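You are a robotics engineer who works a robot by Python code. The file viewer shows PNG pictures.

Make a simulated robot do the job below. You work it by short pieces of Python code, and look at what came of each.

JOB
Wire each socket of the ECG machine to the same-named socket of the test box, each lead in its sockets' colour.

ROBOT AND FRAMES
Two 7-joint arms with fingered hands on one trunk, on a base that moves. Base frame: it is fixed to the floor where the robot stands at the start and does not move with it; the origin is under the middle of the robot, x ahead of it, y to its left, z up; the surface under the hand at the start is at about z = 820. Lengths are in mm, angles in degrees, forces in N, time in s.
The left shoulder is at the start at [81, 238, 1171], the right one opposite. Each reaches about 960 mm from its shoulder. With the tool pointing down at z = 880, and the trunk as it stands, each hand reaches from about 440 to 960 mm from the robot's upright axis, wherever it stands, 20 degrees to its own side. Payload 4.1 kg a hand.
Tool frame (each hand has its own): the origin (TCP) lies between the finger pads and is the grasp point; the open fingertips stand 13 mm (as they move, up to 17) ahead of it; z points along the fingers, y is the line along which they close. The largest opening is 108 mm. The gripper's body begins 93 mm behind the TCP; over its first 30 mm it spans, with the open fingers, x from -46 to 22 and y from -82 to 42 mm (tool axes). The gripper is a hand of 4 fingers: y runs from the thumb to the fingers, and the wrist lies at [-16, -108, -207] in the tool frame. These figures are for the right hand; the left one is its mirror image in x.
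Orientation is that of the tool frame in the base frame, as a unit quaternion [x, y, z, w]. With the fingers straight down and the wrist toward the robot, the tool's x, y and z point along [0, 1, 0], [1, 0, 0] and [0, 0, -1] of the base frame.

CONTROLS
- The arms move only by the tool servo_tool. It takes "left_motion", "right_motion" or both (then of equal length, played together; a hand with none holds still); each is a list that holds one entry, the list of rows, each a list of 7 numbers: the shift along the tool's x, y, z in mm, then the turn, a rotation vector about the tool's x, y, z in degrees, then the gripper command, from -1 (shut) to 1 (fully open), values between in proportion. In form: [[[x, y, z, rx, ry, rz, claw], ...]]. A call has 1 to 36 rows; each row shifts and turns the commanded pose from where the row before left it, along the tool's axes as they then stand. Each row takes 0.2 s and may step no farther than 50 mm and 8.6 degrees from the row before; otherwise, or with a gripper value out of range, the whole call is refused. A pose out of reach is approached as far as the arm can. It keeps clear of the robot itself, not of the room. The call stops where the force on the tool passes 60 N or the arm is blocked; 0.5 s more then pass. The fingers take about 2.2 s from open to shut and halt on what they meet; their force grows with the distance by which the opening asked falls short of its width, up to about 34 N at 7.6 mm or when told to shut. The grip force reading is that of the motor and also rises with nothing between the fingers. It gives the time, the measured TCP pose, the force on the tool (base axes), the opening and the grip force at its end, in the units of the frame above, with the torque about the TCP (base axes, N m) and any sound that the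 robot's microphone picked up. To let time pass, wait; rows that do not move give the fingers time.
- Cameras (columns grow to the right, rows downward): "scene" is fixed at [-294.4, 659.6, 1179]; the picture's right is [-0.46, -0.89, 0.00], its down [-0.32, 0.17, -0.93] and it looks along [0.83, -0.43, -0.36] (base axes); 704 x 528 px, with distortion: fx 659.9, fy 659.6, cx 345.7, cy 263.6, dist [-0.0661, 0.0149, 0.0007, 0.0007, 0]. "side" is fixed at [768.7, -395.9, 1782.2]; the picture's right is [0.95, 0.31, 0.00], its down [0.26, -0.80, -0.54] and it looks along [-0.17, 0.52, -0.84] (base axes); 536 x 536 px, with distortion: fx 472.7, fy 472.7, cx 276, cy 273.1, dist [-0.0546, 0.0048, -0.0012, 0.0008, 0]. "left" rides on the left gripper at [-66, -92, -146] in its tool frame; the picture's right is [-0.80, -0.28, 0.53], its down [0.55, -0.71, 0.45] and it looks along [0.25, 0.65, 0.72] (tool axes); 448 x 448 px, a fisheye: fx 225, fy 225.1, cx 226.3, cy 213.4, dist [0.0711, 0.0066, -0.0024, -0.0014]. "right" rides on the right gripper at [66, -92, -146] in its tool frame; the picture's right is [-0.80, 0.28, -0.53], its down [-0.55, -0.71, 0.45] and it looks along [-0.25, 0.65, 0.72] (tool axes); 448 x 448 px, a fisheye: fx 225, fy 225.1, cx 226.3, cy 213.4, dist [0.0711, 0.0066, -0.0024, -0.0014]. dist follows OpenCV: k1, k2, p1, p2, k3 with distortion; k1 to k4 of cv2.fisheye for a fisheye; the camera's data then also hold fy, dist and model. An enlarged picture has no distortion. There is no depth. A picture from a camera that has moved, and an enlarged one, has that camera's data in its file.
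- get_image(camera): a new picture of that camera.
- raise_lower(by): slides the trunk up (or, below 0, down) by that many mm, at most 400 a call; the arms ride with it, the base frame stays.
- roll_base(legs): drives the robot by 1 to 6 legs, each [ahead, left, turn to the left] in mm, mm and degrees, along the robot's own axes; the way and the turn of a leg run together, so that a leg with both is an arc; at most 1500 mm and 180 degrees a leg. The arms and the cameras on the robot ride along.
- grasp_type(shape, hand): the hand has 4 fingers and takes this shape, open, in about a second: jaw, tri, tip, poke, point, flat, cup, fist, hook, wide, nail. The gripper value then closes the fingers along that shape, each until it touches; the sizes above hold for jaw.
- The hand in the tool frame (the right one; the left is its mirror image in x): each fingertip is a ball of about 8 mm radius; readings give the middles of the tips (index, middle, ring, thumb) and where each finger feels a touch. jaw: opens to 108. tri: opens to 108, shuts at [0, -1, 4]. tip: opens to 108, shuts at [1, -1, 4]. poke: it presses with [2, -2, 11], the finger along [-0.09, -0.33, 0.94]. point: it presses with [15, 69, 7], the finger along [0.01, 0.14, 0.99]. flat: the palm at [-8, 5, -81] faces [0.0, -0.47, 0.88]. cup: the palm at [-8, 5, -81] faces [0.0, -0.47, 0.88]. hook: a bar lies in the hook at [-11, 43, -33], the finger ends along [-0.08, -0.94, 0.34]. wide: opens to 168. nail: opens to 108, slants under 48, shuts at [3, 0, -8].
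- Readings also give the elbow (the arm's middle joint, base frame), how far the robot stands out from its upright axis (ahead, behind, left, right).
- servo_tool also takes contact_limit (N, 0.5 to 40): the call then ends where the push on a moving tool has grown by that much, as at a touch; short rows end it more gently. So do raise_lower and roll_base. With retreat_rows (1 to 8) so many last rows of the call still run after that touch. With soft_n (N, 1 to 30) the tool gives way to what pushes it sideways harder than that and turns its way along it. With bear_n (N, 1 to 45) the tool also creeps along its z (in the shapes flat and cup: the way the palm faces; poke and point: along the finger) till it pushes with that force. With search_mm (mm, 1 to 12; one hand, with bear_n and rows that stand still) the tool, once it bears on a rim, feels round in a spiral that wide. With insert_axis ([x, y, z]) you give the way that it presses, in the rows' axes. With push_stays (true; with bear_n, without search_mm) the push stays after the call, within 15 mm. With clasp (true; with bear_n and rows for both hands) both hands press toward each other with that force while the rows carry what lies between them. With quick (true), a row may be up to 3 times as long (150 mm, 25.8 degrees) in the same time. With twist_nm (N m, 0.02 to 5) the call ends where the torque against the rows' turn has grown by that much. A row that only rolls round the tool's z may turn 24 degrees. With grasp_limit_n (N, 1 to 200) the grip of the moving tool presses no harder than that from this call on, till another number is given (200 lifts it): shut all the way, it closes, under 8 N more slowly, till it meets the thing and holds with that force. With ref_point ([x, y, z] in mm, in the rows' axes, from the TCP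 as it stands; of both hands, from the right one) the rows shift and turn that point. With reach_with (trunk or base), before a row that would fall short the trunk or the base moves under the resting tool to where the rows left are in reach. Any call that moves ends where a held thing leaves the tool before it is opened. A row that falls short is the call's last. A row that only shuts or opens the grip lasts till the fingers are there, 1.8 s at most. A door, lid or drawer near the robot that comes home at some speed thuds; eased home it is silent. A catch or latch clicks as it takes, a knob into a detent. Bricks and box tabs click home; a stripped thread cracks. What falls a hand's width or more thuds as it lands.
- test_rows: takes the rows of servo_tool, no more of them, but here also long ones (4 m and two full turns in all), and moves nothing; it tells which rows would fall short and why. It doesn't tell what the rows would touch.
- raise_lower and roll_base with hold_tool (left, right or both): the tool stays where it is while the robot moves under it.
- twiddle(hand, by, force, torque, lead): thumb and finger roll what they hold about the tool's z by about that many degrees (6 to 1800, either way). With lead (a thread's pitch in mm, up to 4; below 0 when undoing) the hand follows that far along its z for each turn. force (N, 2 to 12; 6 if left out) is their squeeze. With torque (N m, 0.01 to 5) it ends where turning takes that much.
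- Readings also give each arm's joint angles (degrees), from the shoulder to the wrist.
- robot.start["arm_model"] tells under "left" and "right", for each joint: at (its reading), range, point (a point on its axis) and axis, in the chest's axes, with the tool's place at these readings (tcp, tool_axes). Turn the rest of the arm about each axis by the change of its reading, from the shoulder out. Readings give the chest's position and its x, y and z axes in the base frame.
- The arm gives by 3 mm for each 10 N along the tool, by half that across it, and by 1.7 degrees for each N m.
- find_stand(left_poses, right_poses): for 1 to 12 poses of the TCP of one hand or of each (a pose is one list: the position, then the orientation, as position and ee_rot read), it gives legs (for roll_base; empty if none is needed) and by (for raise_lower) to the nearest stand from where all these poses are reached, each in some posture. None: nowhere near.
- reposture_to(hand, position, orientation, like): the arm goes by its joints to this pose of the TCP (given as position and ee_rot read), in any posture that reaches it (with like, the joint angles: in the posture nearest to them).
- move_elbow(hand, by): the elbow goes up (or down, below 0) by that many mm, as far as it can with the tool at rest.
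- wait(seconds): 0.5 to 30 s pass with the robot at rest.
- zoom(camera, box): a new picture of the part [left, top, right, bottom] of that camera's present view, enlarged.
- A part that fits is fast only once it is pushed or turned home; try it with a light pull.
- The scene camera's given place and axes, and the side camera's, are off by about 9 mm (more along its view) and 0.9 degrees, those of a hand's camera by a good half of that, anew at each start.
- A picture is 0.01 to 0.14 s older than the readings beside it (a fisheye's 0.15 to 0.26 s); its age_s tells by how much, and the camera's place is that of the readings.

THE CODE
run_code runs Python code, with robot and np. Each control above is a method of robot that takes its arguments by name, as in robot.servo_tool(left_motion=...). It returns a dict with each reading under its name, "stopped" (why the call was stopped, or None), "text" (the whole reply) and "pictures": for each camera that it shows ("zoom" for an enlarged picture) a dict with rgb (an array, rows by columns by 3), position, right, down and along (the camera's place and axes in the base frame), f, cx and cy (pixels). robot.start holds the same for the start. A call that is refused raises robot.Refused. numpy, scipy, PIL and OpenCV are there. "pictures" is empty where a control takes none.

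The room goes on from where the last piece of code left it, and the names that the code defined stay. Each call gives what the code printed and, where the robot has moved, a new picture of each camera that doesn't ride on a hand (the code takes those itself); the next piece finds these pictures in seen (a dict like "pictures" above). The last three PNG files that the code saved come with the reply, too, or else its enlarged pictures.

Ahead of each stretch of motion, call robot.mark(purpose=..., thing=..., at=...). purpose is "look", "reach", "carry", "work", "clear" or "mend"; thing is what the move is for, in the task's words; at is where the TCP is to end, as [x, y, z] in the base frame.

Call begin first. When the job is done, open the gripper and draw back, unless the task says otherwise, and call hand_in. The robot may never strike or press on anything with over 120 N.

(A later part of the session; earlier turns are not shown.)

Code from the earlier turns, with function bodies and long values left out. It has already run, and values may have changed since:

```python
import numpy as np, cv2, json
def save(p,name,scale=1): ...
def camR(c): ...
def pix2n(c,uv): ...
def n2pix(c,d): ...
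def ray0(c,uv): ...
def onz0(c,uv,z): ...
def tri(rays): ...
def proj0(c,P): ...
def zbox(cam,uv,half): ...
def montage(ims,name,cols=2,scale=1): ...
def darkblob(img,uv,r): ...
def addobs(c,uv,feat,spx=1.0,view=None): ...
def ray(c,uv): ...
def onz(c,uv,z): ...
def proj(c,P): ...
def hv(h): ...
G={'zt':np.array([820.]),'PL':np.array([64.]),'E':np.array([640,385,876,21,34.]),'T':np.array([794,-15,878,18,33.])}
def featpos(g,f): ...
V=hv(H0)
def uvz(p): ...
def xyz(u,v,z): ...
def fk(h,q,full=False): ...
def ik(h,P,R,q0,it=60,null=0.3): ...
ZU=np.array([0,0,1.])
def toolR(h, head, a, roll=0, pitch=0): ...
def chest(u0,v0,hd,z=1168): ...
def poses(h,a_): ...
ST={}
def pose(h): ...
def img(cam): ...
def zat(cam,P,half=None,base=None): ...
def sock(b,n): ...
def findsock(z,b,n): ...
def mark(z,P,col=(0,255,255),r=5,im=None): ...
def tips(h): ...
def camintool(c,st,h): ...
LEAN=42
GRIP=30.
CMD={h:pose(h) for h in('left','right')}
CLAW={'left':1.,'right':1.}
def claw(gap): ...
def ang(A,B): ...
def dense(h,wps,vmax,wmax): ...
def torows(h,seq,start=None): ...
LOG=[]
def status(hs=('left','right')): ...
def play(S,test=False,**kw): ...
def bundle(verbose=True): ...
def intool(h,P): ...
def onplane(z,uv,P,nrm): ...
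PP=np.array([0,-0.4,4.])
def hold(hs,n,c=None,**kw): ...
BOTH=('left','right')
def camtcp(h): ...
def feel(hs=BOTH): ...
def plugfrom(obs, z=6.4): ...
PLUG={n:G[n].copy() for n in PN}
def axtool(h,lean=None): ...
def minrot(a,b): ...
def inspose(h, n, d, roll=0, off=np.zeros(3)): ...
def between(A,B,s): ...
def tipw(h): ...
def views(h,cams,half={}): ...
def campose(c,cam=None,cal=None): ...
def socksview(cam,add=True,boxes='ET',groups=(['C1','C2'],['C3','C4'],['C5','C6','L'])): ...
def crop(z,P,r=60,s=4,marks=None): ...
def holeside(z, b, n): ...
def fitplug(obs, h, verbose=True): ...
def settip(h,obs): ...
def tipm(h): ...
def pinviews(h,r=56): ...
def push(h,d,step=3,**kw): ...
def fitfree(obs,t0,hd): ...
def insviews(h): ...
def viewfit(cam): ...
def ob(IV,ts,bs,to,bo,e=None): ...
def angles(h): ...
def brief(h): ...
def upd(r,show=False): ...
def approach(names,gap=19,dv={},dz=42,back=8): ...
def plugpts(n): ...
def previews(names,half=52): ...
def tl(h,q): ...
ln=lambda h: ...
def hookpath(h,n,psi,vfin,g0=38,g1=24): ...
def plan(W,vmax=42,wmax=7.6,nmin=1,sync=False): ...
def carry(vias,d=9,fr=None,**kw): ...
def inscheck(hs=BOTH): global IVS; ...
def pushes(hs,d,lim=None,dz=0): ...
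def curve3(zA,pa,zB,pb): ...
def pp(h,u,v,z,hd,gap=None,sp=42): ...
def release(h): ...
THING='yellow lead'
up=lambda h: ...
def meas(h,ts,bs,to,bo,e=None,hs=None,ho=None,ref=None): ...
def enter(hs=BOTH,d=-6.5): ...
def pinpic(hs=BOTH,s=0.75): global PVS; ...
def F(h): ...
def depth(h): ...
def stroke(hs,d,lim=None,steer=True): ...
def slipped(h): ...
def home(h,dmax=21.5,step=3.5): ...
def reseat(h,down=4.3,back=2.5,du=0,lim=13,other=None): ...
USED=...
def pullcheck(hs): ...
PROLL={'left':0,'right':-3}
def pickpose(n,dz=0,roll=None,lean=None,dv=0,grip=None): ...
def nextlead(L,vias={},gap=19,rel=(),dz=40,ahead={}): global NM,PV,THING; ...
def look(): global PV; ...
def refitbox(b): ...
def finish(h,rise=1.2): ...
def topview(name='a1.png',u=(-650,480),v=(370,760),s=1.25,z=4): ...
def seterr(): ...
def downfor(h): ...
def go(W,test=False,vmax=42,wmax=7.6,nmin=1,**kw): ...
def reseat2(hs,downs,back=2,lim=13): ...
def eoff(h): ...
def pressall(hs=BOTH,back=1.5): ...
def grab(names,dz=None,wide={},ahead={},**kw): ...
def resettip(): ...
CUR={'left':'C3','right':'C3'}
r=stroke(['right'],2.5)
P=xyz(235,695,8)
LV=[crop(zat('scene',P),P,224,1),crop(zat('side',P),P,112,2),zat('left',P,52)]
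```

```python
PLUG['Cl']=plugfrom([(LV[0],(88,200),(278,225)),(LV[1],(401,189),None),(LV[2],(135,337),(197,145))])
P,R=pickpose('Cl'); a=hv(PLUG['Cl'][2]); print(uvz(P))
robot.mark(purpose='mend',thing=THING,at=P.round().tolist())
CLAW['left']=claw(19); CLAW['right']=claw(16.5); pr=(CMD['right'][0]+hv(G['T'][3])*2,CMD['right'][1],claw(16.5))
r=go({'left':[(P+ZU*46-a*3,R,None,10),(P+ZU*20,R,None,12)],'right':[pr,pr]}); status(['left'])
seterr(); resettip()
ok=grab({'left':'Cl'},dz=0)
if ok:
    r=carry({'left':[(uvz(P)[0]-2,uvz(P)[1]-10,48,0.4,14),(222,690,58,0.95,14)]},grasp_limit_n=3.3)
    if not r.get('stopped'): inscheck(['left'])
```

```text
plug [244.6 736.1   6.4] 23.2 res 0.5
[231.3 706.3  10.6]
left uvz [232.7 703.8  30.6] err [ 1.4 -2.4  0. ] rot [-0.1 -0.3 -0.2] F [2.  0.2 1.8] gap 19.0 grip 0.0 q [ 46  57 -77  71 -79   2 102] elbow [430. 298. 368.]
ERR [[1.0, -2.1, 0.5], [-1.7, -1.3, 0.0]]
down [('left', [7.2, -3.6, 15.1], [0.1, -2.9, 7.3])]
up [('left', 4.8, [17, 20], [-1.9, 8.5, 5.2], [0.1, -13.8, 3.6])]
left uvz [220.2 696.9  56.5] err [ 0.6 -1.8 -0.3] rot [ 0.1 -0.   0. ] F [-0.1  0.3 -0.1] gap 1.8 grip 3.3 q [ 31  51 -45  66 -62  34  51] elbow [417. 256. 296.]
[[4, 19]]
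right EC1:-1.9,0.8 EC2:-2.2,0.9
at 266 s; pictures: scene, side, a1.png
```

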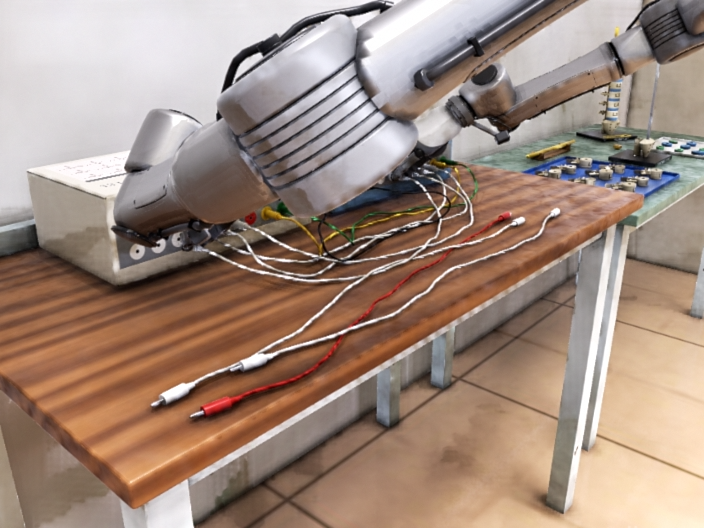

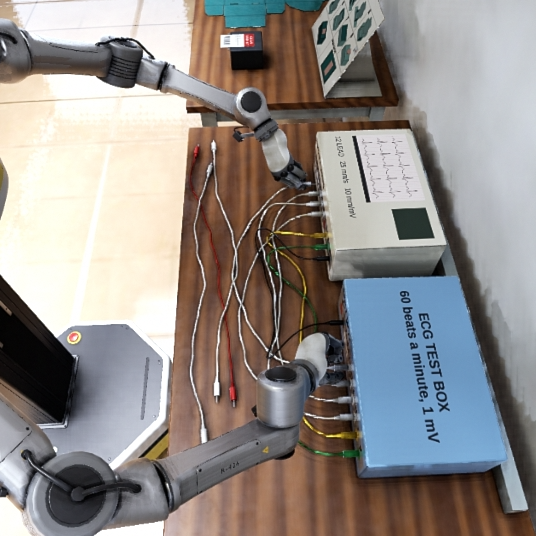

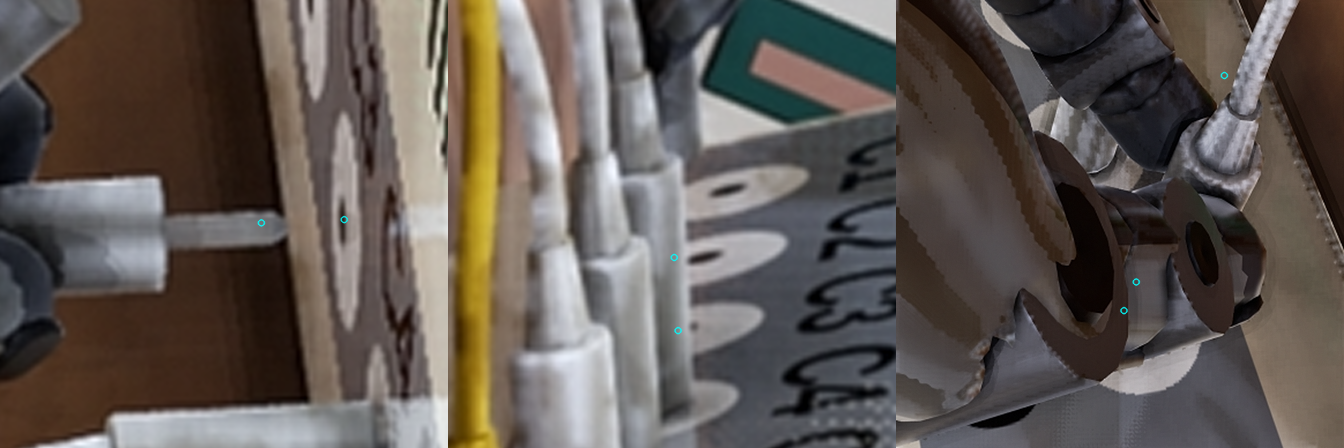

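```python
t=tipw('left'); zs=crop(zat('scene',t[0]),t.mean(0),150,1.5) if False else crop(zat('scene',t[0]),t.mean(0),112,4)
montage([mark(zs,np.r_[t,[sock('E','C3')]],r=3)],'a1.png',1,0.8)
```

```text
at 266 s; pictures: a1.png
```

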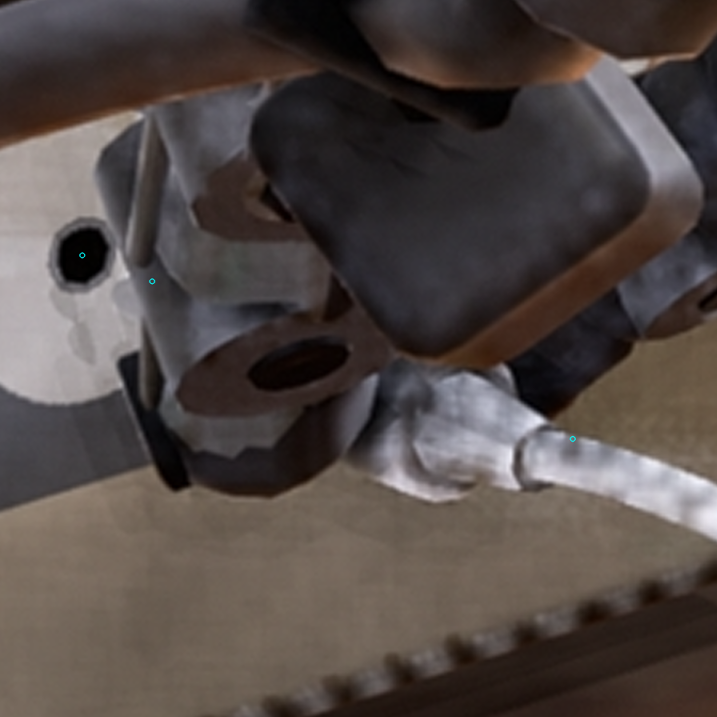

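```python
IV=IVS['left']; ds=proj(IV[0],sock('E','C3'))[0]-(343,221)
settip('left',[(IV[0],np.array((287,227))+ds,0,.3),(IV[0],np.array((160,233))+ds,14,.4),(IV[1],(207,150),14,.7),(IV[2],(345,111),52.1,1.2),(zs,(145,370),0,.5),(zs,(672,572),52.1,.5)])
def enter(hs=BOTH,d=-7):
    robot.mark(purpose='work',thing=THING+' into '+CUR[hs[0]],at=inspose(hs[0],CUR[hs[0]],-14)[0].round().tolist())
    r=go({h:[(*inspose(h,CUR[h],3),None,4),(*inspose(h,CUR[h],d),None,3)] for h in hs},grasp_limit_n=4.5)
    for h in hs: brief(h)
enter(['left'],-6.5); pinpic(['left'])
```

```text
left tip-plan uvz [ 1.1  3.  -1.7] yaw,pitch [-0.4  0.2] res 2.6
  tip to hole uvz [ 1.1 -6.  -1.7]
left t 267.3 tip [ 0.3  4.8 -2.2] F [ 0.8 -4.1 -0.3] grip 4.5 ang [25, 24] tips [-0.8, 8.4, 5.5] [0.1, -13.8, 3.6]
at 267 s; pictures: scene, side, a1.png
```

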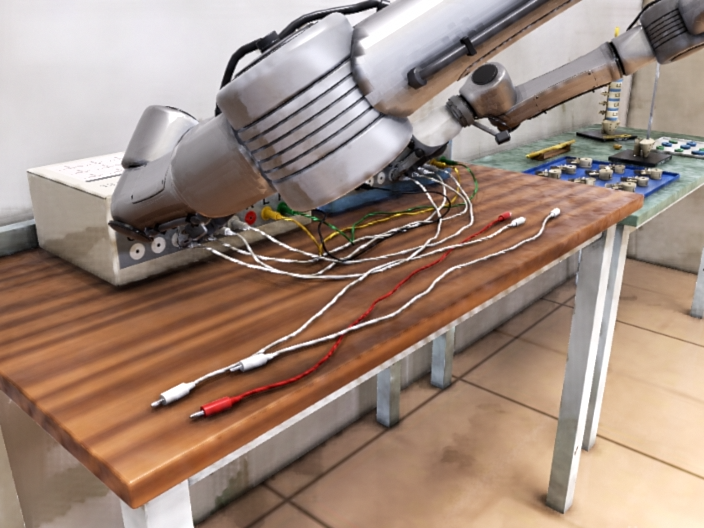

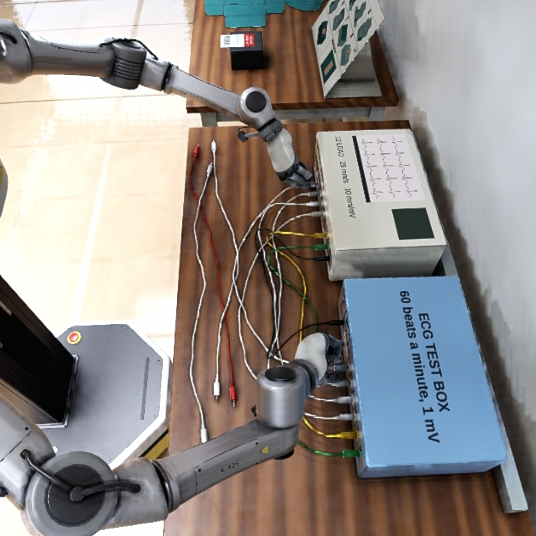

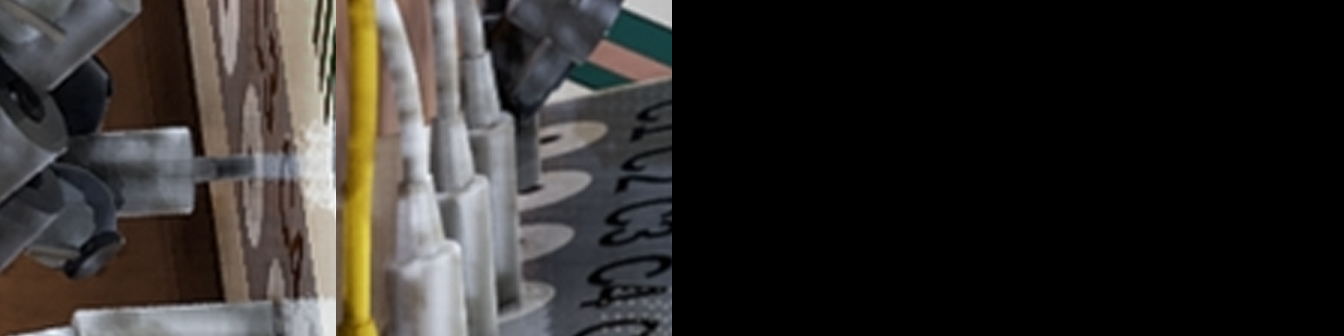

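```python
pressall(['left'],back=0.5); refitbox('E'); topview('a2.png')
```

```text
left t 271.8 tip [ 0.6  3.7 -0.7] F [ 0.5  0.6 -0.3] grip 12.5 ang [-6, -10] tips [-3.5, 10.4, 3.8] [-0.5, -12.2, 3.4] 
rise {'left': 0.9683671226074964}
left t 272.6 tip [0.3 6.7 0.2] F [ 1.5 -4.5  0.7] grip 13.1 ang [-13, -1] tips [-3.5, 10.4, 3.8] [-0.5, -12.2, 3.4] 
left t 273.0 tip [-0.8 10.1 -0.2] F [ 1.  -6.9 -0.4] grip 13.3 ang [-6, 0] tips [-3.5, 10.4, 3.8] [-0.5, -12.2, 3.4] 
left t 273.6 tip [ 1.1 10.5  0.5] F [ 0.5 -9.4  0.2] grip 13.6 ang [-14, 2] tips [-3.5, 10.4, 3.8] [-1.1, -12.5, 2.5] 
left t 274.2 tip [ 1.  14.3  0.1] F [ 2.2 -8.8  1.1] grip 12.8 ang [-25, 7] tips [-3.5, 10.4, 3.8] [0.0, -11.4, 3.5] (274.2, 'snap')
{'left': True}
left t 275.1 tip [ 0.1 13.7  1.3] F [0.3 2.7 0.2] grip 13.3 ang [3, 2] tips [-0.8, 10.8, 3.8] [-1.1, -12.0, 2.8] 
scene EC1:0.0,-0.1 EC2:0.1,0.0
E moved u,v [0.1 0. ] turn 0.03 res 0.1
at 275 s; pictures: scene, side, a1.png, a2.png
```

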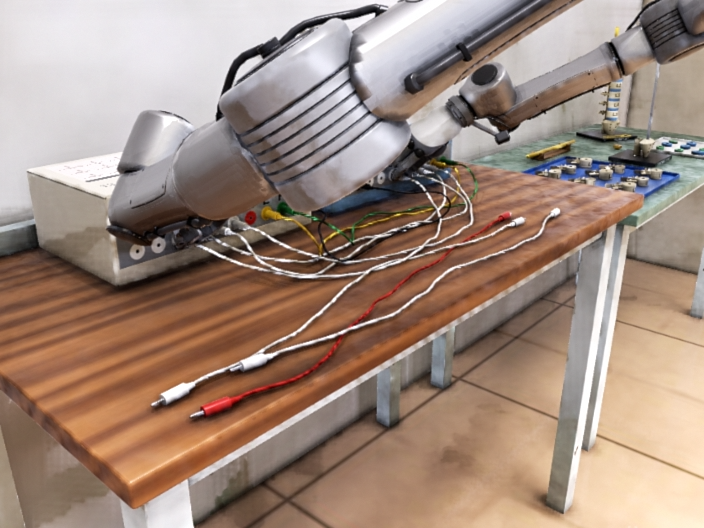

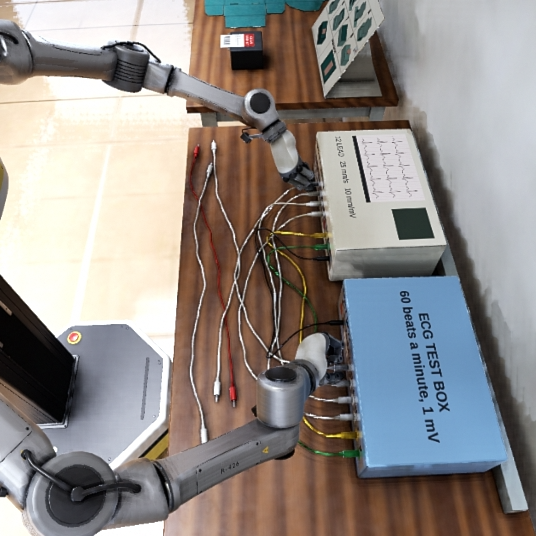

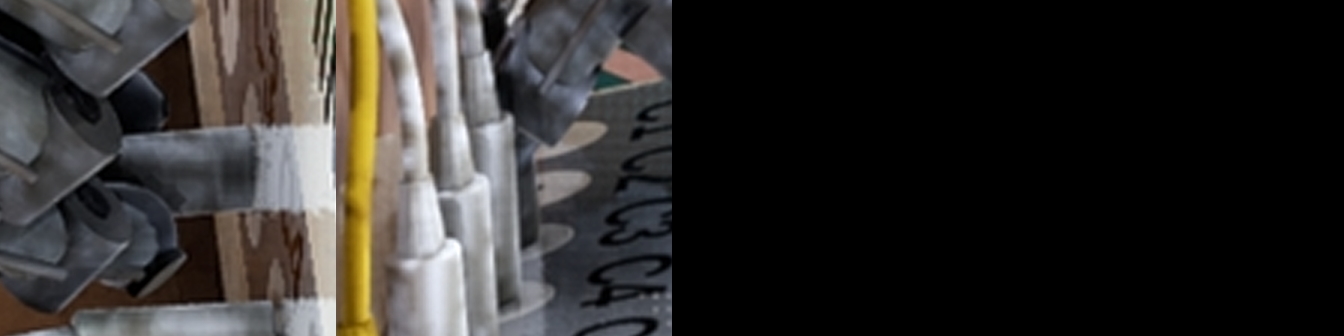

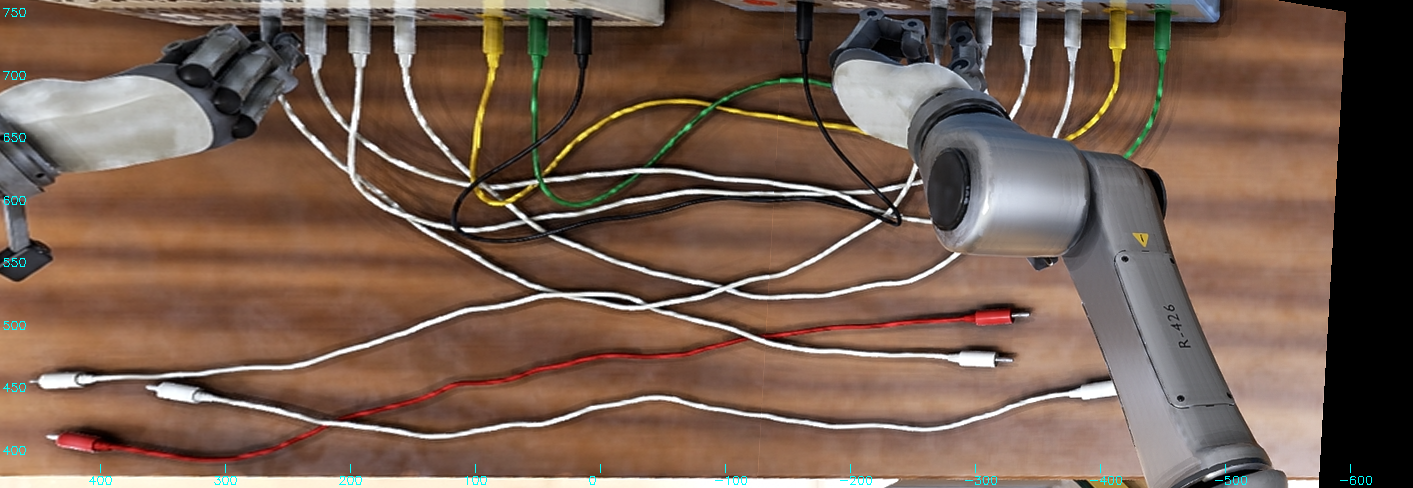

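```python
import inspect
status()
print(PLUG)
print(USED)
```

```text
left uvz [219.3 717.   53.3] err [-0.8 -1.9  0.4] rot [ 0.1 -0.2  0.1] F [0.3 2.7 0.2] gap 8.5 grip 13.3 q [ 33  48 -45  61 -61  35  50] elbow [401. 272. 293.]
right uvz [-288.4  725.6   53.7] err [-2.1  0.3 -1. ] rot [-0.1  0.1  0.2] F [0.2 0.4 0.1] gap 17.1 grip 0.1 q [ 47  48 -70  67 -52  19  59] elbow [-551.  323.  337.]
{'Rl': array([229.1, 556.1,  99.5]), 'Rr': array([ 598.3, -137.9,  -65.4]), 'Al': array([261.8, 586.1, 113.1]), 'Ar': array([ 560.6, -139.8,  -66.2]), 'Bl': array([292.3, 496.6, 102.8]), 'Br': array([ 575.7, -235.7,  -61.9]), 'Cl': array([599.6, 492.1,  44.2]), 'Cr': array([ 581.8, -369.5,  -65.9]), 'Dl': array([395.1, 419.2, 113.3]), 'Dr': array([ 710.8, -313.1,  -67.1]), 'Nl': array([431.1, 511.1, 111.3]), 'Nr': array([ 725.2, -229.8,  -68.1]), 'El': array([427.6, 623.5, 111. ]), 'Er': array([ 812.7, -115.4,  -14.7]), 'Ll': array([492.4, 559.6, 111. ]), 'Lr': array([ 785.7, -181.3,  -68.3]), 'Gl': array([570.3, 410.9, 111.8]), 'Gr': array([ 852.7, -334.4,  -69.8]), 'Fl': array([547.3, 532.8, 113.1]), 'Fr': array([ 837. , -208.9,  -69.4])}
{('E', 'N'), ('E', 'C5'), ('T', 'C6'), ('T', 'C3'), ('E', 'F'), ('T', 'N'), ('E', 'L'), ('T', 'C5'), ('E', 'C4'), ('T', 'F'), ('E', 'C6'), ('T', 'L'), ('E', 'C3'), ('T', 'C4')}
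at 275 s; pictures: none, as the robot has not moved
```

```python
topview('a2.png')
```

```text
at 275 s; pictures: a2.png
```

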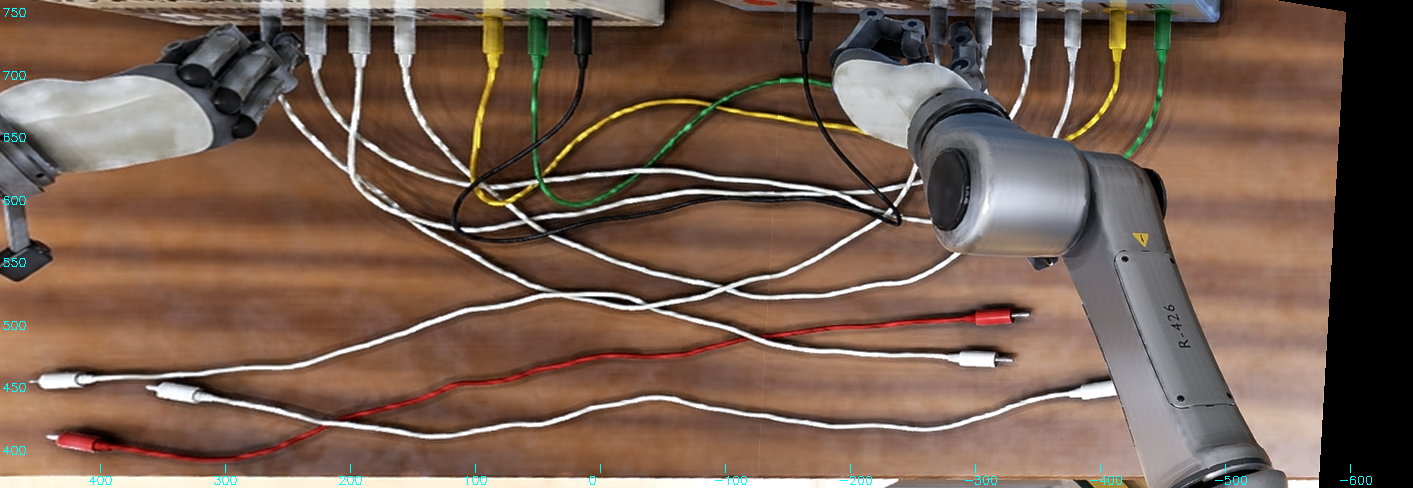

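```python
refitbox('T'); refitbox('E')
nextlead('A',rel=['left'],vias={'left':(330,590,120),'right':(-295,600,120)})
```

```text
scene TC2:0.0,-0.1
too few
scene EC1:-0.0,-0.0 EC2:0.0,0.0
E moved u,v [0. 0.] turn 0.02 res 0.1
left hand would fall short: row 12, 13, 14, 16 (row 12: joint 5, 7 at its end (1 is at the shoulder); short by 10.0 mm and 3.0 degrees; another posture of the arm reaches the last pose; with reach_with the robot looks for a place from which the rows are in reach)
left fingertips at the last pose, as now bent (base frame): [[285.0, 563.0, 867.0], [284.0, 521.0, 924.0], [280.0, 529.0, 942.0], [257.0, 551.0, 868.0]]
right fingertips at the last pose, as now bent (base frame): [[563.0, -109.0, 868.0], [532.0, -90.0, 915.0], [531.0, -98.0, 933.0], [532.0, -121.0, 868.0]]
Traceback (most recent call last):
  File "code96", line 2, in <module>
    nextlead('A',rel=['left'],vias={'left':(330,590,120),'right':(-295,600,120)})
    ~~~~~~~~^^^^^^^^^^^^^^^^^^^^^^^^^^^^^^^^^^^^^^^^^^^^^^^^^^^^^^^^^^^^^^^^^^^^^
  File "code63", line 31, in nextlead
    r=go(W); status(); look()
  File "code81", line 7, in go
    if 'every row is in reach' not in t: print(t); raise RuntimeError('reach')
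                                                   ^^^^^^^^^^^^^^^^^^^^^^^^^^^
RuntimeError: reach
at 276 s; pictures: scene, side, 1103_zoom.png, 1105_zoom.png
```

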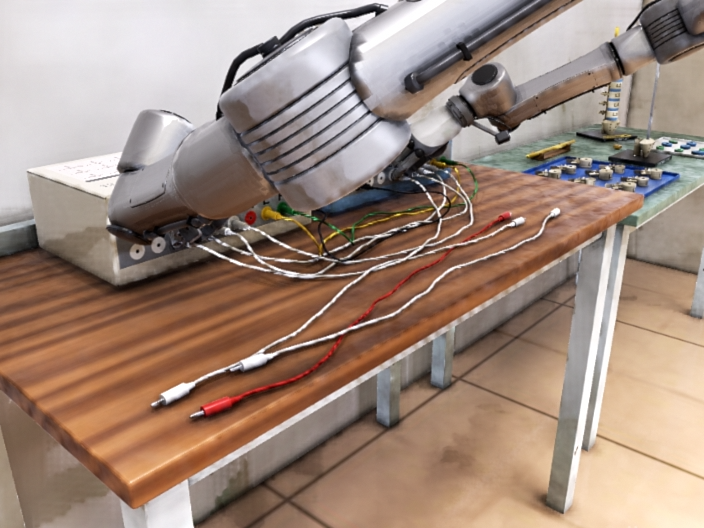

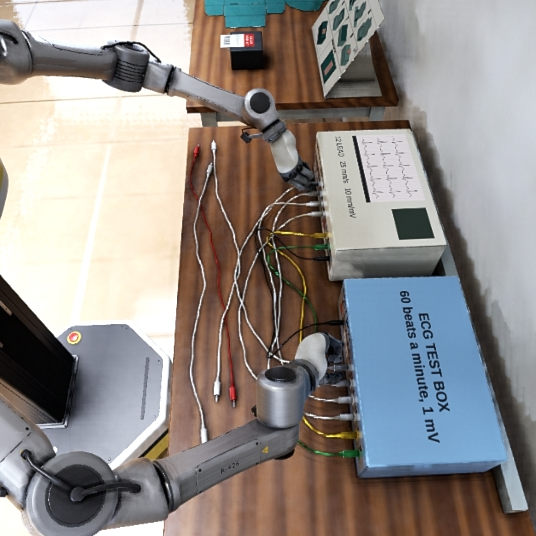

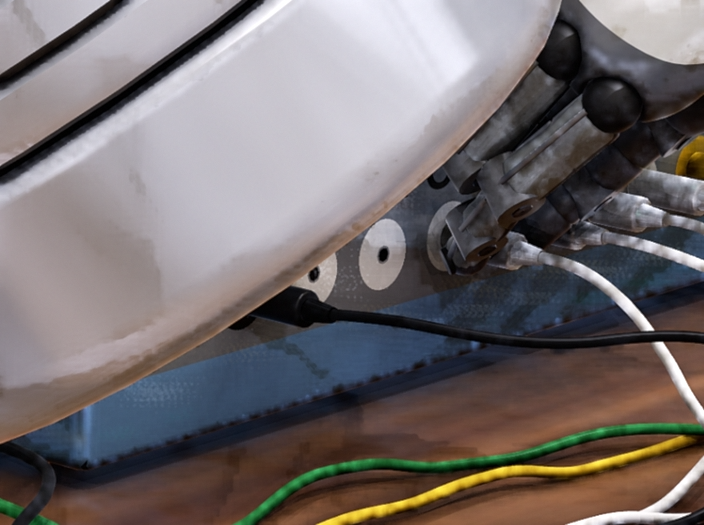

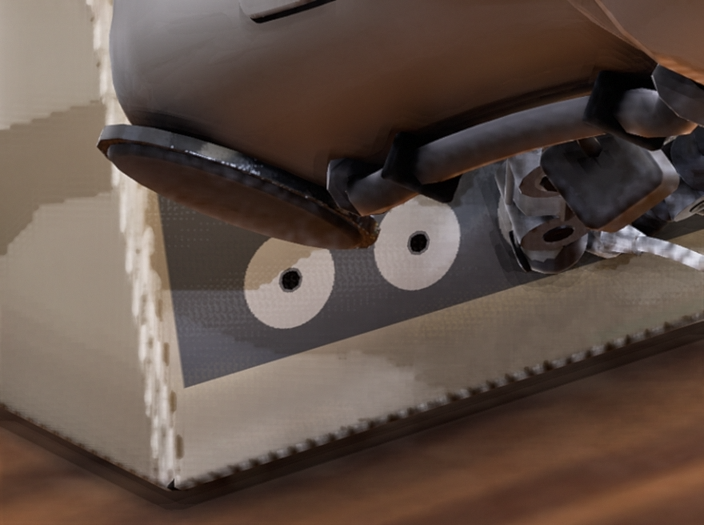

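```python
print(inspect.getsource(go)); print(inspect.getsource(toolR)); print(LEAN,PROLL,GRIP,PP)
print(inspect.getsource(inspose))
status()
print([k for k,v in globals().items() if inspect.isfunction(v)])
print({k:robot.start['arm_model']['left'][k] for k in robot.start['arm_model']['left']})
```

```text
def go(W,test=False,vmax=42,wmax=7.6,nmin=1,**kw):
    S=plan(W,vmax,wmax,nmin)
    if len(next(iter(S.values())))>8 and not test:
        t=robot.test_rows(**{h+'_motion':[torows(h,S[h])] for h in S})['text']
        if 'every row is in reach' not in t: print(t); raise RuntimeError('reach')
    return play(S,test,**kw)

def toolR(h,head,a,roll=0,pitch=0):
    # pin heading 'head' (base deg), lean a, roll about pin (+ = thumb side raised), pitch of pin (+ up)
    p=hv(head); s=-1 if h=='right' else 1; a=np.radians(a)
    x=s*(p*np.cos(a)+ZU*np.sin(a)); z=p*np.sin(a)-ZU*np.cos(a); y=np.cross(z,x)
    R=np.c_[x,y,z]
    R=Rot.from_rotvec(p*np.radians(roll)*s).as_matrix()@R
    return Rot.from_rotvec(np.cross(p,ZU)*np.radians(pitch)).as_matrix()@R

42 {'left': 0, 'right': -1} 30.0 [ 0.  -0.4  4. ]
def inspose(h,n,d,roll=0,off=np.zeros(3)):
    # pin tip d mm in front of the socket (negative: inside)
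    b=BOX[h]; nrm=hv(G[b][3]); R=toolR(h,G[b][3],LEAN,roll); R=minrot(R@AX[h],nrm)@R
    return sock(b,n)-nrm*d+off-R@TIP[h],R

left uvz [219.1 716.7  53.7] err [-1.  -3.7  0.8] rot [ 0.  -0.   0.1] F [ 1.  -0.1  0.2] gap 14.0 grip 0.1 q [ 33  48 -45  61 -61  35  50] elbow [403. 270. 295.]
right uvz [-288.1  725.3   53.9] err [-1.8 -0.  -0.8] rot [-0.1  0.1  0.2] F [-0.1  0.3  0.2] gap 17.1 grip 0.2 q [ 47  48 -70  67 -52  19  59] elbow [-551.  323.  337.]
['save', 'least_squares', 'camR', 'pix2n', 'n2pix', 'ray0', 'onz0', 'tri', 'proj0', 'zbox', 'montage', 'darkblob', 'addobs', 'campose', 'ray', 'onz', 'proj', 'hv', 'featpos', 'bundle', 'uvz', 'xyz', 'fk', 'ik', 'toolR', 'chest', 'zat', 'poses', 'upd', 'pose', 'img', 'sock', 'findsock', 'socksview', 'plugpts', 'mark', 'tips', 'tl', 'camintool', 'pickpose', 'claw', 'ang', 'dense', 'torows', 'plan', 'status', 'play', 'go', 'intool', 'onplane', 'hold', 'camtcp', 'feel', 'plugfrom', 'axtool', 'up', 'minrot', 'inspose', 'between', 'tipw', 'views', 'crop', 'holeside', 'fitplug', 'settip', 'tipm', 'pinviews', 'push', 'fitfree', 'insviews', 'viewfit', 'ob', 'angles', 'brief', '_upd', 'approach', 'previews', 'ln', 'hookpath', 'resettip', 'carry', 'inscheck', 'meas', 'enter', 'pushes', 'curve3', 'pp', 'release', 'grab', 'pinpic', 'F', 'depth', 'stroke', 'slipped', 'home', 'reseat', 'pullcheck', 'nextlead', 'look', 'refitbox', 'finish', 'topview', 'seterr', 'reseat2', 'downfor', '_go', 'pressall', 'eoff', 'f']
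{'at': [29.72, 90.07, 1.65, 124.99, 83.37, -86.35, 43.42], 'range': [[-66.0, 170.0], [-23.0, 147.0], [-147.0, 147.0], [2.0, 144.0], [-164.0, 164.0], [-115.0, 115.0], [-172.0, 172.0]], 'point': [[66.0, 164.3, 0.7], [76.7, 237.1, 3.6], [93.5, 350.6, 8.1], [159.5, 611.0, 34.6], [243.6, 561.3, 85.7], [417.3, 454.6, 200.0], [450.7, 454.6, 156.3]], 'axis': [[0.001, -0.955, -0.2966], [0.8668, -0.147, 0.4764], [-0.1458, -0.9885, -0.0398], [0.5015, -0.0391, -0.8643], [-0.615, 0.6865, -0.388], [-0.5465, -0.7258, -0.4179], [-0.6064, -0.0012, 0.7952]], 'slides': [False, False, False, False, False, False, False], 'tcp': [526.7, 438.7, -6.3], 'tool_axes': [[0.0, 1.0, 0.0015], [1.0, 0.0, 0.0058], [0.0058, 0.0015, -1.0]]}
at 276 s; pictures: none, as the robot has not moved
```

```python
CP=np.array(ST['chest position']); CA=np.array(ST['chest axes']).T
def simq(h,S,q0=None,null=0.0):
    q=np.array(ST[h+'_joint angles']) if q0 is None else q0; out=[]
    for P,R,_ in S:
        q,e,m=ik(h,CA.T@(P-CP),CA.T@R,q,it=15,null=null); out.append(np.r_[q,e])
    return np.array(out)
p,r=fk('left',ST['left_joint angles']); print(CP+CA@p, pose('left')[0])
def leadW(h,n,via,gap=19,dz=40,f1=0.5,f2=0.92,**kw):
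    P,R=pickpose(n,**kw); p0,R0=CMD[h]; pre=P+ZU*dz; w1=p0+ZU*27-V*8; mid=xyz(*via)
    w3=pre+ZU*28+(mid-pre)*np.array([1,1,0])*0.2
    return [(w1,R0,CLAW[h],14),(mid,between(R0,R,f1),claw(gap)),(w3,between(R0,R,f2),claw(gap)),(pre,R,claw(gap),16)]
S=plan({'left':leadW('left','Al',(330,590,120))})
print(simq('left',S['left']).round(0))
for n in ['Al','Bl','Rl']:
    P,R=pickpose(n); print(n,ik('left',CA.T@(P-CP),CA.T@R,ST['left_joint angles']))
```

```text
[588.9 459.9 876.3] [590.6 461.4 873.4]
[[  34.   48.  -45.   60.  -60.   36.   50.    0.]
 [  34.   50.  -46.   63.  -61.   35.   53.    0.]
 [  34.   53.  -48.   69.  -64.   30.   61.    0.]
 [  35.   59.  -53.   76.  -71.   21.   77.    0.]
 [  41.   66.  -65.   83.  -83.   11.  102.    0.]
 [  39.   70.  -59.   91. -121.   17.  144.    0.]
 [  29.   71.  -45.   98. -136.   26.  158.    0.]
 [  22.   71.  -36.  104. -145.   35.  168.    0.]
 [  14.   68.  -26.  108. -151.   43.  172.    0.]
 [   7.   62.  -15.  112. -156.   52.  172.    0.]
 [   1.   55.   -8.  114. -162.   59.  172.    0.]
 [  -3.   49.   -2.  117. -164.   64.  172.    0.]
 [  -5.   44.    2.  118. -164.   69.  172.    0.]
 [  -6.   39.    4.  120. -164.   73.  172.    0.]
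 [  -8.   37.    5.  120. -164.   74.  172.    0.]
 [  -9.   35.    6.  120. -164.   74.  172.    0.]
 [  -9.   34.    7.  120. -164.   74.  172.    0.]]
Al (array([ 16. ,  68.2, -68.9, 109.7, -10.1, -76.3,  68.3]), np.float64(5.99182245303757e-16), np.float64(34.29574788428985))
Bl (array([ 12.2,  60.3, -66.7, 115.3, -18.7, -80.4,  58.6]), np.float64(3.789561257387201e-16), np.float64(28.68530931664675))
Rl (array([  6. ,  73.3, -67.4, 115. , -24.1, -67.1,  67.6]), np.float64(8.259157280653869e-16), np.float64(29.021262602794266))
at 276 s; pictures: none, as the robot has not moved
```

```python
import re
print(len(LOG)); print(LOG[-1][:1500])
```

```text
173
time: 276.1
left_position: [590.6, 461.4, 873.4]
left_ee_rot: [0.916, 0.17, 0.358, -0.066]
left_ft_force: [-0.5, 0.9, 0.2]
left_mean force: [-0.19, -0.15, -0.22]
left_torque: [0.01, 0.0, -0.03]
left_finger_gap: 14.0
left_grasp_force: 0.1
left_shape: tip
left_fingertips: [[-0.7, 14.0, 3.5], [9.1, -2.2, -64.1], [27.4, -3.1, -71.4], [-0.3, -15.6, 3.0]]
left_joint angles: [33.4, 48.1, -45.1, 61.2, -60.6, 35.1, 49.7]
left_elbow: [107.2, 472.9, 1115.1]
right_position: [780.4, -9.0, 873.6]
right_ee_rot: [-0.167, 0.921, 0.061, 0.345]
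right_ft_force: [0.3, 0.0, 0.2]
right_mean force: [0.08, -0.16, 0.26]
right_torque: [0.01, -0.01, 0.0]
right_finger_gap: 17.1
right_grasp_force: 0.2
right_shape: tip
right_fingertips: [[-0.2, 16.0, 4.5], [-9.2, -4.0, -50.2], [-27.5, -8.2, -59.9], [0.2, -17.7, 2.9]]
right_joint angles: [46.7, 47.8, -70.3, 66.7, -52.0, 19.2, 59.3]
right_elbow: [499.0, -398.7, 1156.4]
left joints allow a turn about the tool's z of: [230.0, -120.0]
trunk travel left (down, up): [-826.0, 114.0]
robot x, y, heading: [12.5, -83.5, 20.6]
stands out: [761.0, 289.0, 568.0, 535.0]
chest position: [16.6, -83.4, 1317.9]
chest axes: [[0.9347, 0.3553, -0.0044], [-0.3553, 0.9347, -0.0003], [0.004, 0.0018, 1.0]]
at 276 s; pictures: none, as the robot has not moved
```

```python
import ast
last=None
for t in LOG[20:]:
    g=lambda k: ast.literal_eval(re.search(k+r': (.*)',t).group(1))
    try: p=uvz(np.array(g('left_position'))); q=g('left_joint angles'); qr=g('right_joint angles'); pr=uvz(np.array(g('right_position')))
    except Exception as e: continue
    if last is None or np.linalg.norm(np.r_[p,pr]-last)>60:
        print(g('time'),p.round(),np.round(q),'|',pr.round(),np.round(qr)); last=np.r_[p,pr]
```

```text
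46.3 [186. 712.  40.] [ 47.  55. -81.  72. -14.  15.  25.] | [-321.  727.   57.] [ 55.  54. -92.  78.  11.   5.   9.]
62.3 [272. 683.  52.] [ 59.  48. -96.  88.  17. -77.  70.] | [-458.  688.   51.] [ 42.  42. -67.  83.   4. -78.  50.]
71.9 [ 17. 697.  58.] [ 58.  45. -94.  80. -23.  -4.  45.] | [-458.  698.   56.] [ 44.  62. -80.  70.  -6.  23.  18.]
96.3 [313. 655.  51.] [  61.   54. -104.   93.   16.  -74.   77.] | [-418.  667.   27.] [ 46.  42. -79.  85.   7. -80.  60.]
105.2 [ 50. 696.  59.] [ 56.  49. -90.  79. -35.   1.  54.] | [-424.  698.   56.] [ 43.  60. -76.  71. -18.  21.  27.]
122.9 [396. 621.  52.] [  64.   63. -114.   96.   12.  -66.   84.] | [-342.  618.   49.] [ 56.  39. -95.  96.  15. -96.  78.]
131.1 [347. 610.  71.] [  65.   64. -115.  105.    6.  -68.   82.] | [-343.  614.   13.] [ 54.  36. -97.  91.  14. -94.  80.]
138.5 [152. 700.  59.] [ 40.  52. -63.  72. -54.  21.  54.] | [-351.  705.   58.] [ 42.  53. -66.  68. -44.  26.  47.]
173.5 [289. 586.  53.] [  68.   55. -117.  107.   17.  -82.   89.] | [-441.  593.   51.] [  70.   52. -121.  106.   17.  -82.   93.]
182.7 [-20. 699.  59.] [ 64.  41. -99.  76. -44.  -4.  70.] | [-184.  707.   58.] [ 58.  43. -89.  72. -44.   7.  64.]
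209.4 [218. 520.  53.] [  68.   48. -119.  116.   20.  -97.   98.] | [-515.  550.   50.] [  65.   62. -121.  110.    6.  -78.   92.]
217.5 [119. 698.  58.] [ 42.  50. -66.  73. -59.  18.  62.] | [-384.  702.   57.] [ 35.  51. -52.  63. -54.  35.  48.]
237.9 [180. 490.  52.] [  69.   40. -117.  117.   34. -106.  109.] | [-521.  409.   48.] [  52.   71. -121.  126.   -9.  -91.   95.]
247.6 [219. 698.  58.] [ 33.  52. -49.  67. -57.  31.  50.] | [-284.  704.   58.] [ 45.  50. -70.  71. -53.  18.  60.]
at 276 s; pictures: none, as the robot has not moved
```

```python
def jpath(h,n,qlike,k=5,gap=19,dz=40,lift=0,**kw):
    P,R=pickpose(n,**kw); p0,R0=CMD[h]; pre=P+ZU*dz; w1=p0+ZU*27-V*8
    qa=ik(h,CA.T@(w1+ZU*8-V*10-CP),CA.T@R0,ST[h+'_joint angles'],null=0)[0]
    w3=pre+ZU*25
    qb=ik(h,CA.T@(w3-CP),CA.T@R,qlike,null=0)[0]
    W=[(w1,R0,CLAW[h],14)]
    for s in np.linspace(0,1,k+2)[1:]:
        p,r=fk(h,qa+(qb-qa)*s); W.append((CP+CA@p+ZU*lift*np.sin(np.pi*s),CA@r,claw(gap)))
    W[-1]=(w3,R,claw(gap)); W.append((pre,R,claw(gap),16))
    return W,qa,qb
for ql in ([60,55,-115,110,15,-80,90],[35,65,-90,110,0,-76,75],[16,68,-69,110,-10,-76,68]):
    Wl,qa,qb=jpath('left','Al',ql); print(qa.round(),qb.round()); print([uvz(w[0]).round().tolist() for w in Wl])
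    S=plan({'left':Wl}); print(len(S['left'])); print(robot.test_rows(left_motion=[torows('left',S['left'])])['text'][:300]); print(simq('left',S['left'])[::2].round(0))
```

```text
[ 34.  53. -46.  68. -62.  34.  56.] [  59.   78. -121.  121.   -1.  -78.   92.]
[[220.0, 712.0, 80.0], [190.0, 710.0, 114.0], [185.0, 700.0, 120.0], [210.0, 673.0, 108.0], [263.0, 626.0, 88.0], [338.0, 555.0, 71.0], [421.0, 456.0, 76.0], [421.0, 456.0, 51.0]]
20
every row is in reach
left fingertips at the last pose, as now bent (base frame): [[285.0, 563.0, 867.0], [284.0, 521.0, 924.0], [280.0, 529.0, 942.0], [257.0, 551.0, 868.0]]
[[  34.   48.  -45.   60.  -60.   36.   49.    0.]
 [  34.   51.  -46.   66.  -62.   33.   56.    0.]
 [  35.   55.  -51.   77.  -68.   17.   77.    0.]
 [  58.   65.  -92.   85.  -67.  -12.  109.    0.]
 [  64.   66. -108.   94.  -42.  -29.   99.    0.]
 [  65.   68. -114.  101.  -28.  -41.   95.    0.]
 [  64.   71. -118.  108.  -17.  -53.   93.    0.]
 [  63.   74. -120.  114.  -10.  -64.   93.    0.]
 [  61.   79. -123.  120.   -5.  -74.   93.    0.]
 [  59.   76. -122.  119.   -1.  -78.   94.    0.]]
[ 34.  53. -46.  68. -62.  34.  56.] [ 34.  79. -88. 121.  -3. -80.  77.]
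[[220.0, 712.0, 80.0], [216.0, 710.0, 115.0], [230.0, 702.0, 127.0], [261.0, 676.0, 121.0], [307.0, 628.0, 103.0], [363.0, 555.0, 83.0], [421.0, 456.0, 76.0], [421.0, 456.0, 51.0]]
19
every row is in reach
left fingertips at the last pose, as now bent (base frame): [[285.0, 563.0, 867.0], [284.0, 521.0, 924.0], [279.0, 529.0, 942.0], [257.0, 551.0, 868.0]]
[[  34.   48.  -45.   61.  -60.   36.   50.    0.]
 [  33.   52.  -45.   67.  -62.   32.   56.    0.]
 [  31.   55.  -46.   77.  -65.   17.   71.    0.]
 [  41.   65.  -69.   84.  -67.   -6.   96.    0.]
 [  51.   70.  -91.   93.  -44.  -28.   92.    0.]
 [  51.   72.  -97.  101.  -29.  -42.   87.    0.]
 [  49.   75. -100.  109.  -18.  -56.   84.    0.]
 [  47.   78. -102.  116.  -10.  -68.   84.    0.]
 [  45.   79. -103.  121.   -2.  -79.   84.    0.]
 [  44.   77. -103.  117.   -3.  -78.   85.    0.]]
[ 34.  53. -46.  68. -62.  34.  56.] [ 17.  75. -66. 120.  -5. -80.  66.]
[[220.0, 712.0, 80.0], [228.0, 710.0, 114.0], [251.0, 701.0, 128.0], [288.0, 675.0, 126.0], [333.0, 626.0, 110.0], [379.0, 553.0, 88.0], [421.0, 456.0, 76.0], [421.0, 456.0, 51.0]]
19
every row is in reach
left fingertips at the last pose, as now bent (base frame): [[285.0, 562.0, 867.0], [284.0, 521.0, 924.0], [280.0, 529.0, 942.0], [257.0, 551.0, 868.0]]
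[[ 34.  48. -45.  61. -60.  36.  50.   0.]
 [ 33.  52. -45.  67. -62.  32.  56.   0.]
 [ 28.  54. -43.  76. -63.  18.  65.   0.]
 [ 29.  61. -52.  83. -66.  -1.  82.   0.]
 [ 41.  70. -78.  91. -48. -25.  87.   0.]
 [ 41.  72. -84. 100. -32. -41.  82.   0.]
 [ 39.  75. -86. 107. -21. -55.  79.   0.]
 [ 36.  78. -88. 115. -12. -68.  78.   0.]
 [ 34.  79. -89. 120.  -3. -80.  77.   0.]
 [ 33.  76. -90. 117.  -5. -79.  79.   0.]]
at 276 s; pictures: scene, side
```

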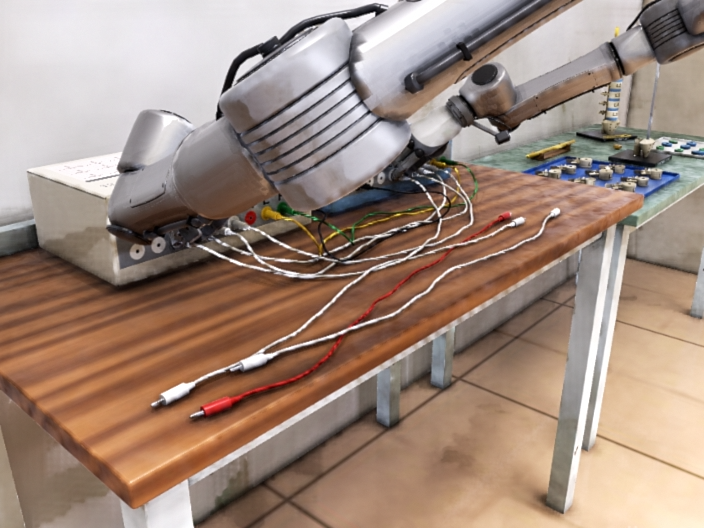

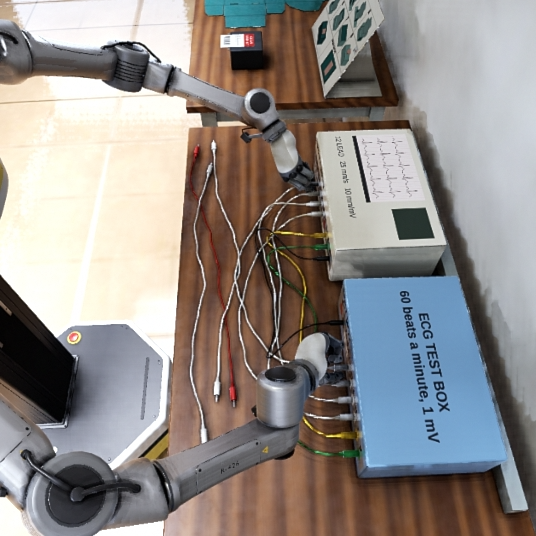

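```python
for via,f1 in [((255,650,120),0.5),((265,630,120),0.6),((250,640,120),0.55),((280,620,120),0.7)]:
    S=plan({'left':leadW('left','Al',via,f1=f1,f2=0.96),'right':leadW('right','Ar',(-295,610,120),f1=0.55)})
    t=robot.test_rows(left_motion=[torows('left',S['left'])],right_motion=[torows('right',S['right'])])['text']
    q=simq('left',S['left']); qr=simq('right',S['right']); print(via,f1,len(S['left']),t[:120].split('\n')[0],np.abs(np.diff(q,axis=0)).max(0).round(),q[-1].round(),np.abs(np.diff(qr,axis=0)).max(0).round(),qr[-1].round())
```

```text
(255, 650, 120) 0.5 18 left hand would fall short: row 11, 12, 13, 14 (row 11: joint 5, 7 at its end (1 is at the shoulder); short by 21.0 mm a [11.  6. 17.  7. 35. 12. 36.  0.] [  -9.   34.    7.  120. -164.   74.  172.    0.] [18.  4. 29.  9. 18. 19. 22.  0.] [  78.   31. -131.  122.   31. -101.  115.    0.]
(265, 630, 120) 0.6 19 left hand would fall short: row 12, 13, 14, 15 (row 12: joint 5, 7 at its end (1 is at the shoulder); short by 41.0 mm a [ 8.  6. 13.  7. 38. 12. 43.  0.] [  -9.   34.    7.  120. -164.   74.  172.    0.] [16.  3. 27.  7. 14. 17. 18.  0.] [  79.   31. -131.  122.   31. -101.  115.    0.]
(250, 640, 120) 0.55 19 left hand would fall short: row 11, 12, 13, 14, 15 (row 11: joint 5, 7 at its end (1 is at the shoulder); short by 11.0  [ 8.  6. 14.  7. 38. 12. 42.  0.] [  -9.   34.    7.  120. -164.   74.  172.    0.] [16.  3. 27.  8. 14. 18. 20.  0.] [  78.   31. -131.  122.   31. -101.  115.    0.]
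(280, 620, 120) 0.7 20 left hand would fall short: row 12, 13, 14, 15, 16, 20 (row 12: joint 5, 7 at its end (1 is at the shoulder); short by 2 [ 7.  5. 13.  6. 38. 12. 44.  0.] [  -9.   34.    7.  120. -164.   74.  172.    0.] [14.  3. 23.  6. 12. 14. 14.  0.] [  79.   31. -131.  122.   31. -101.  115.    0.]
at 276 s; pictures: scene, side
```

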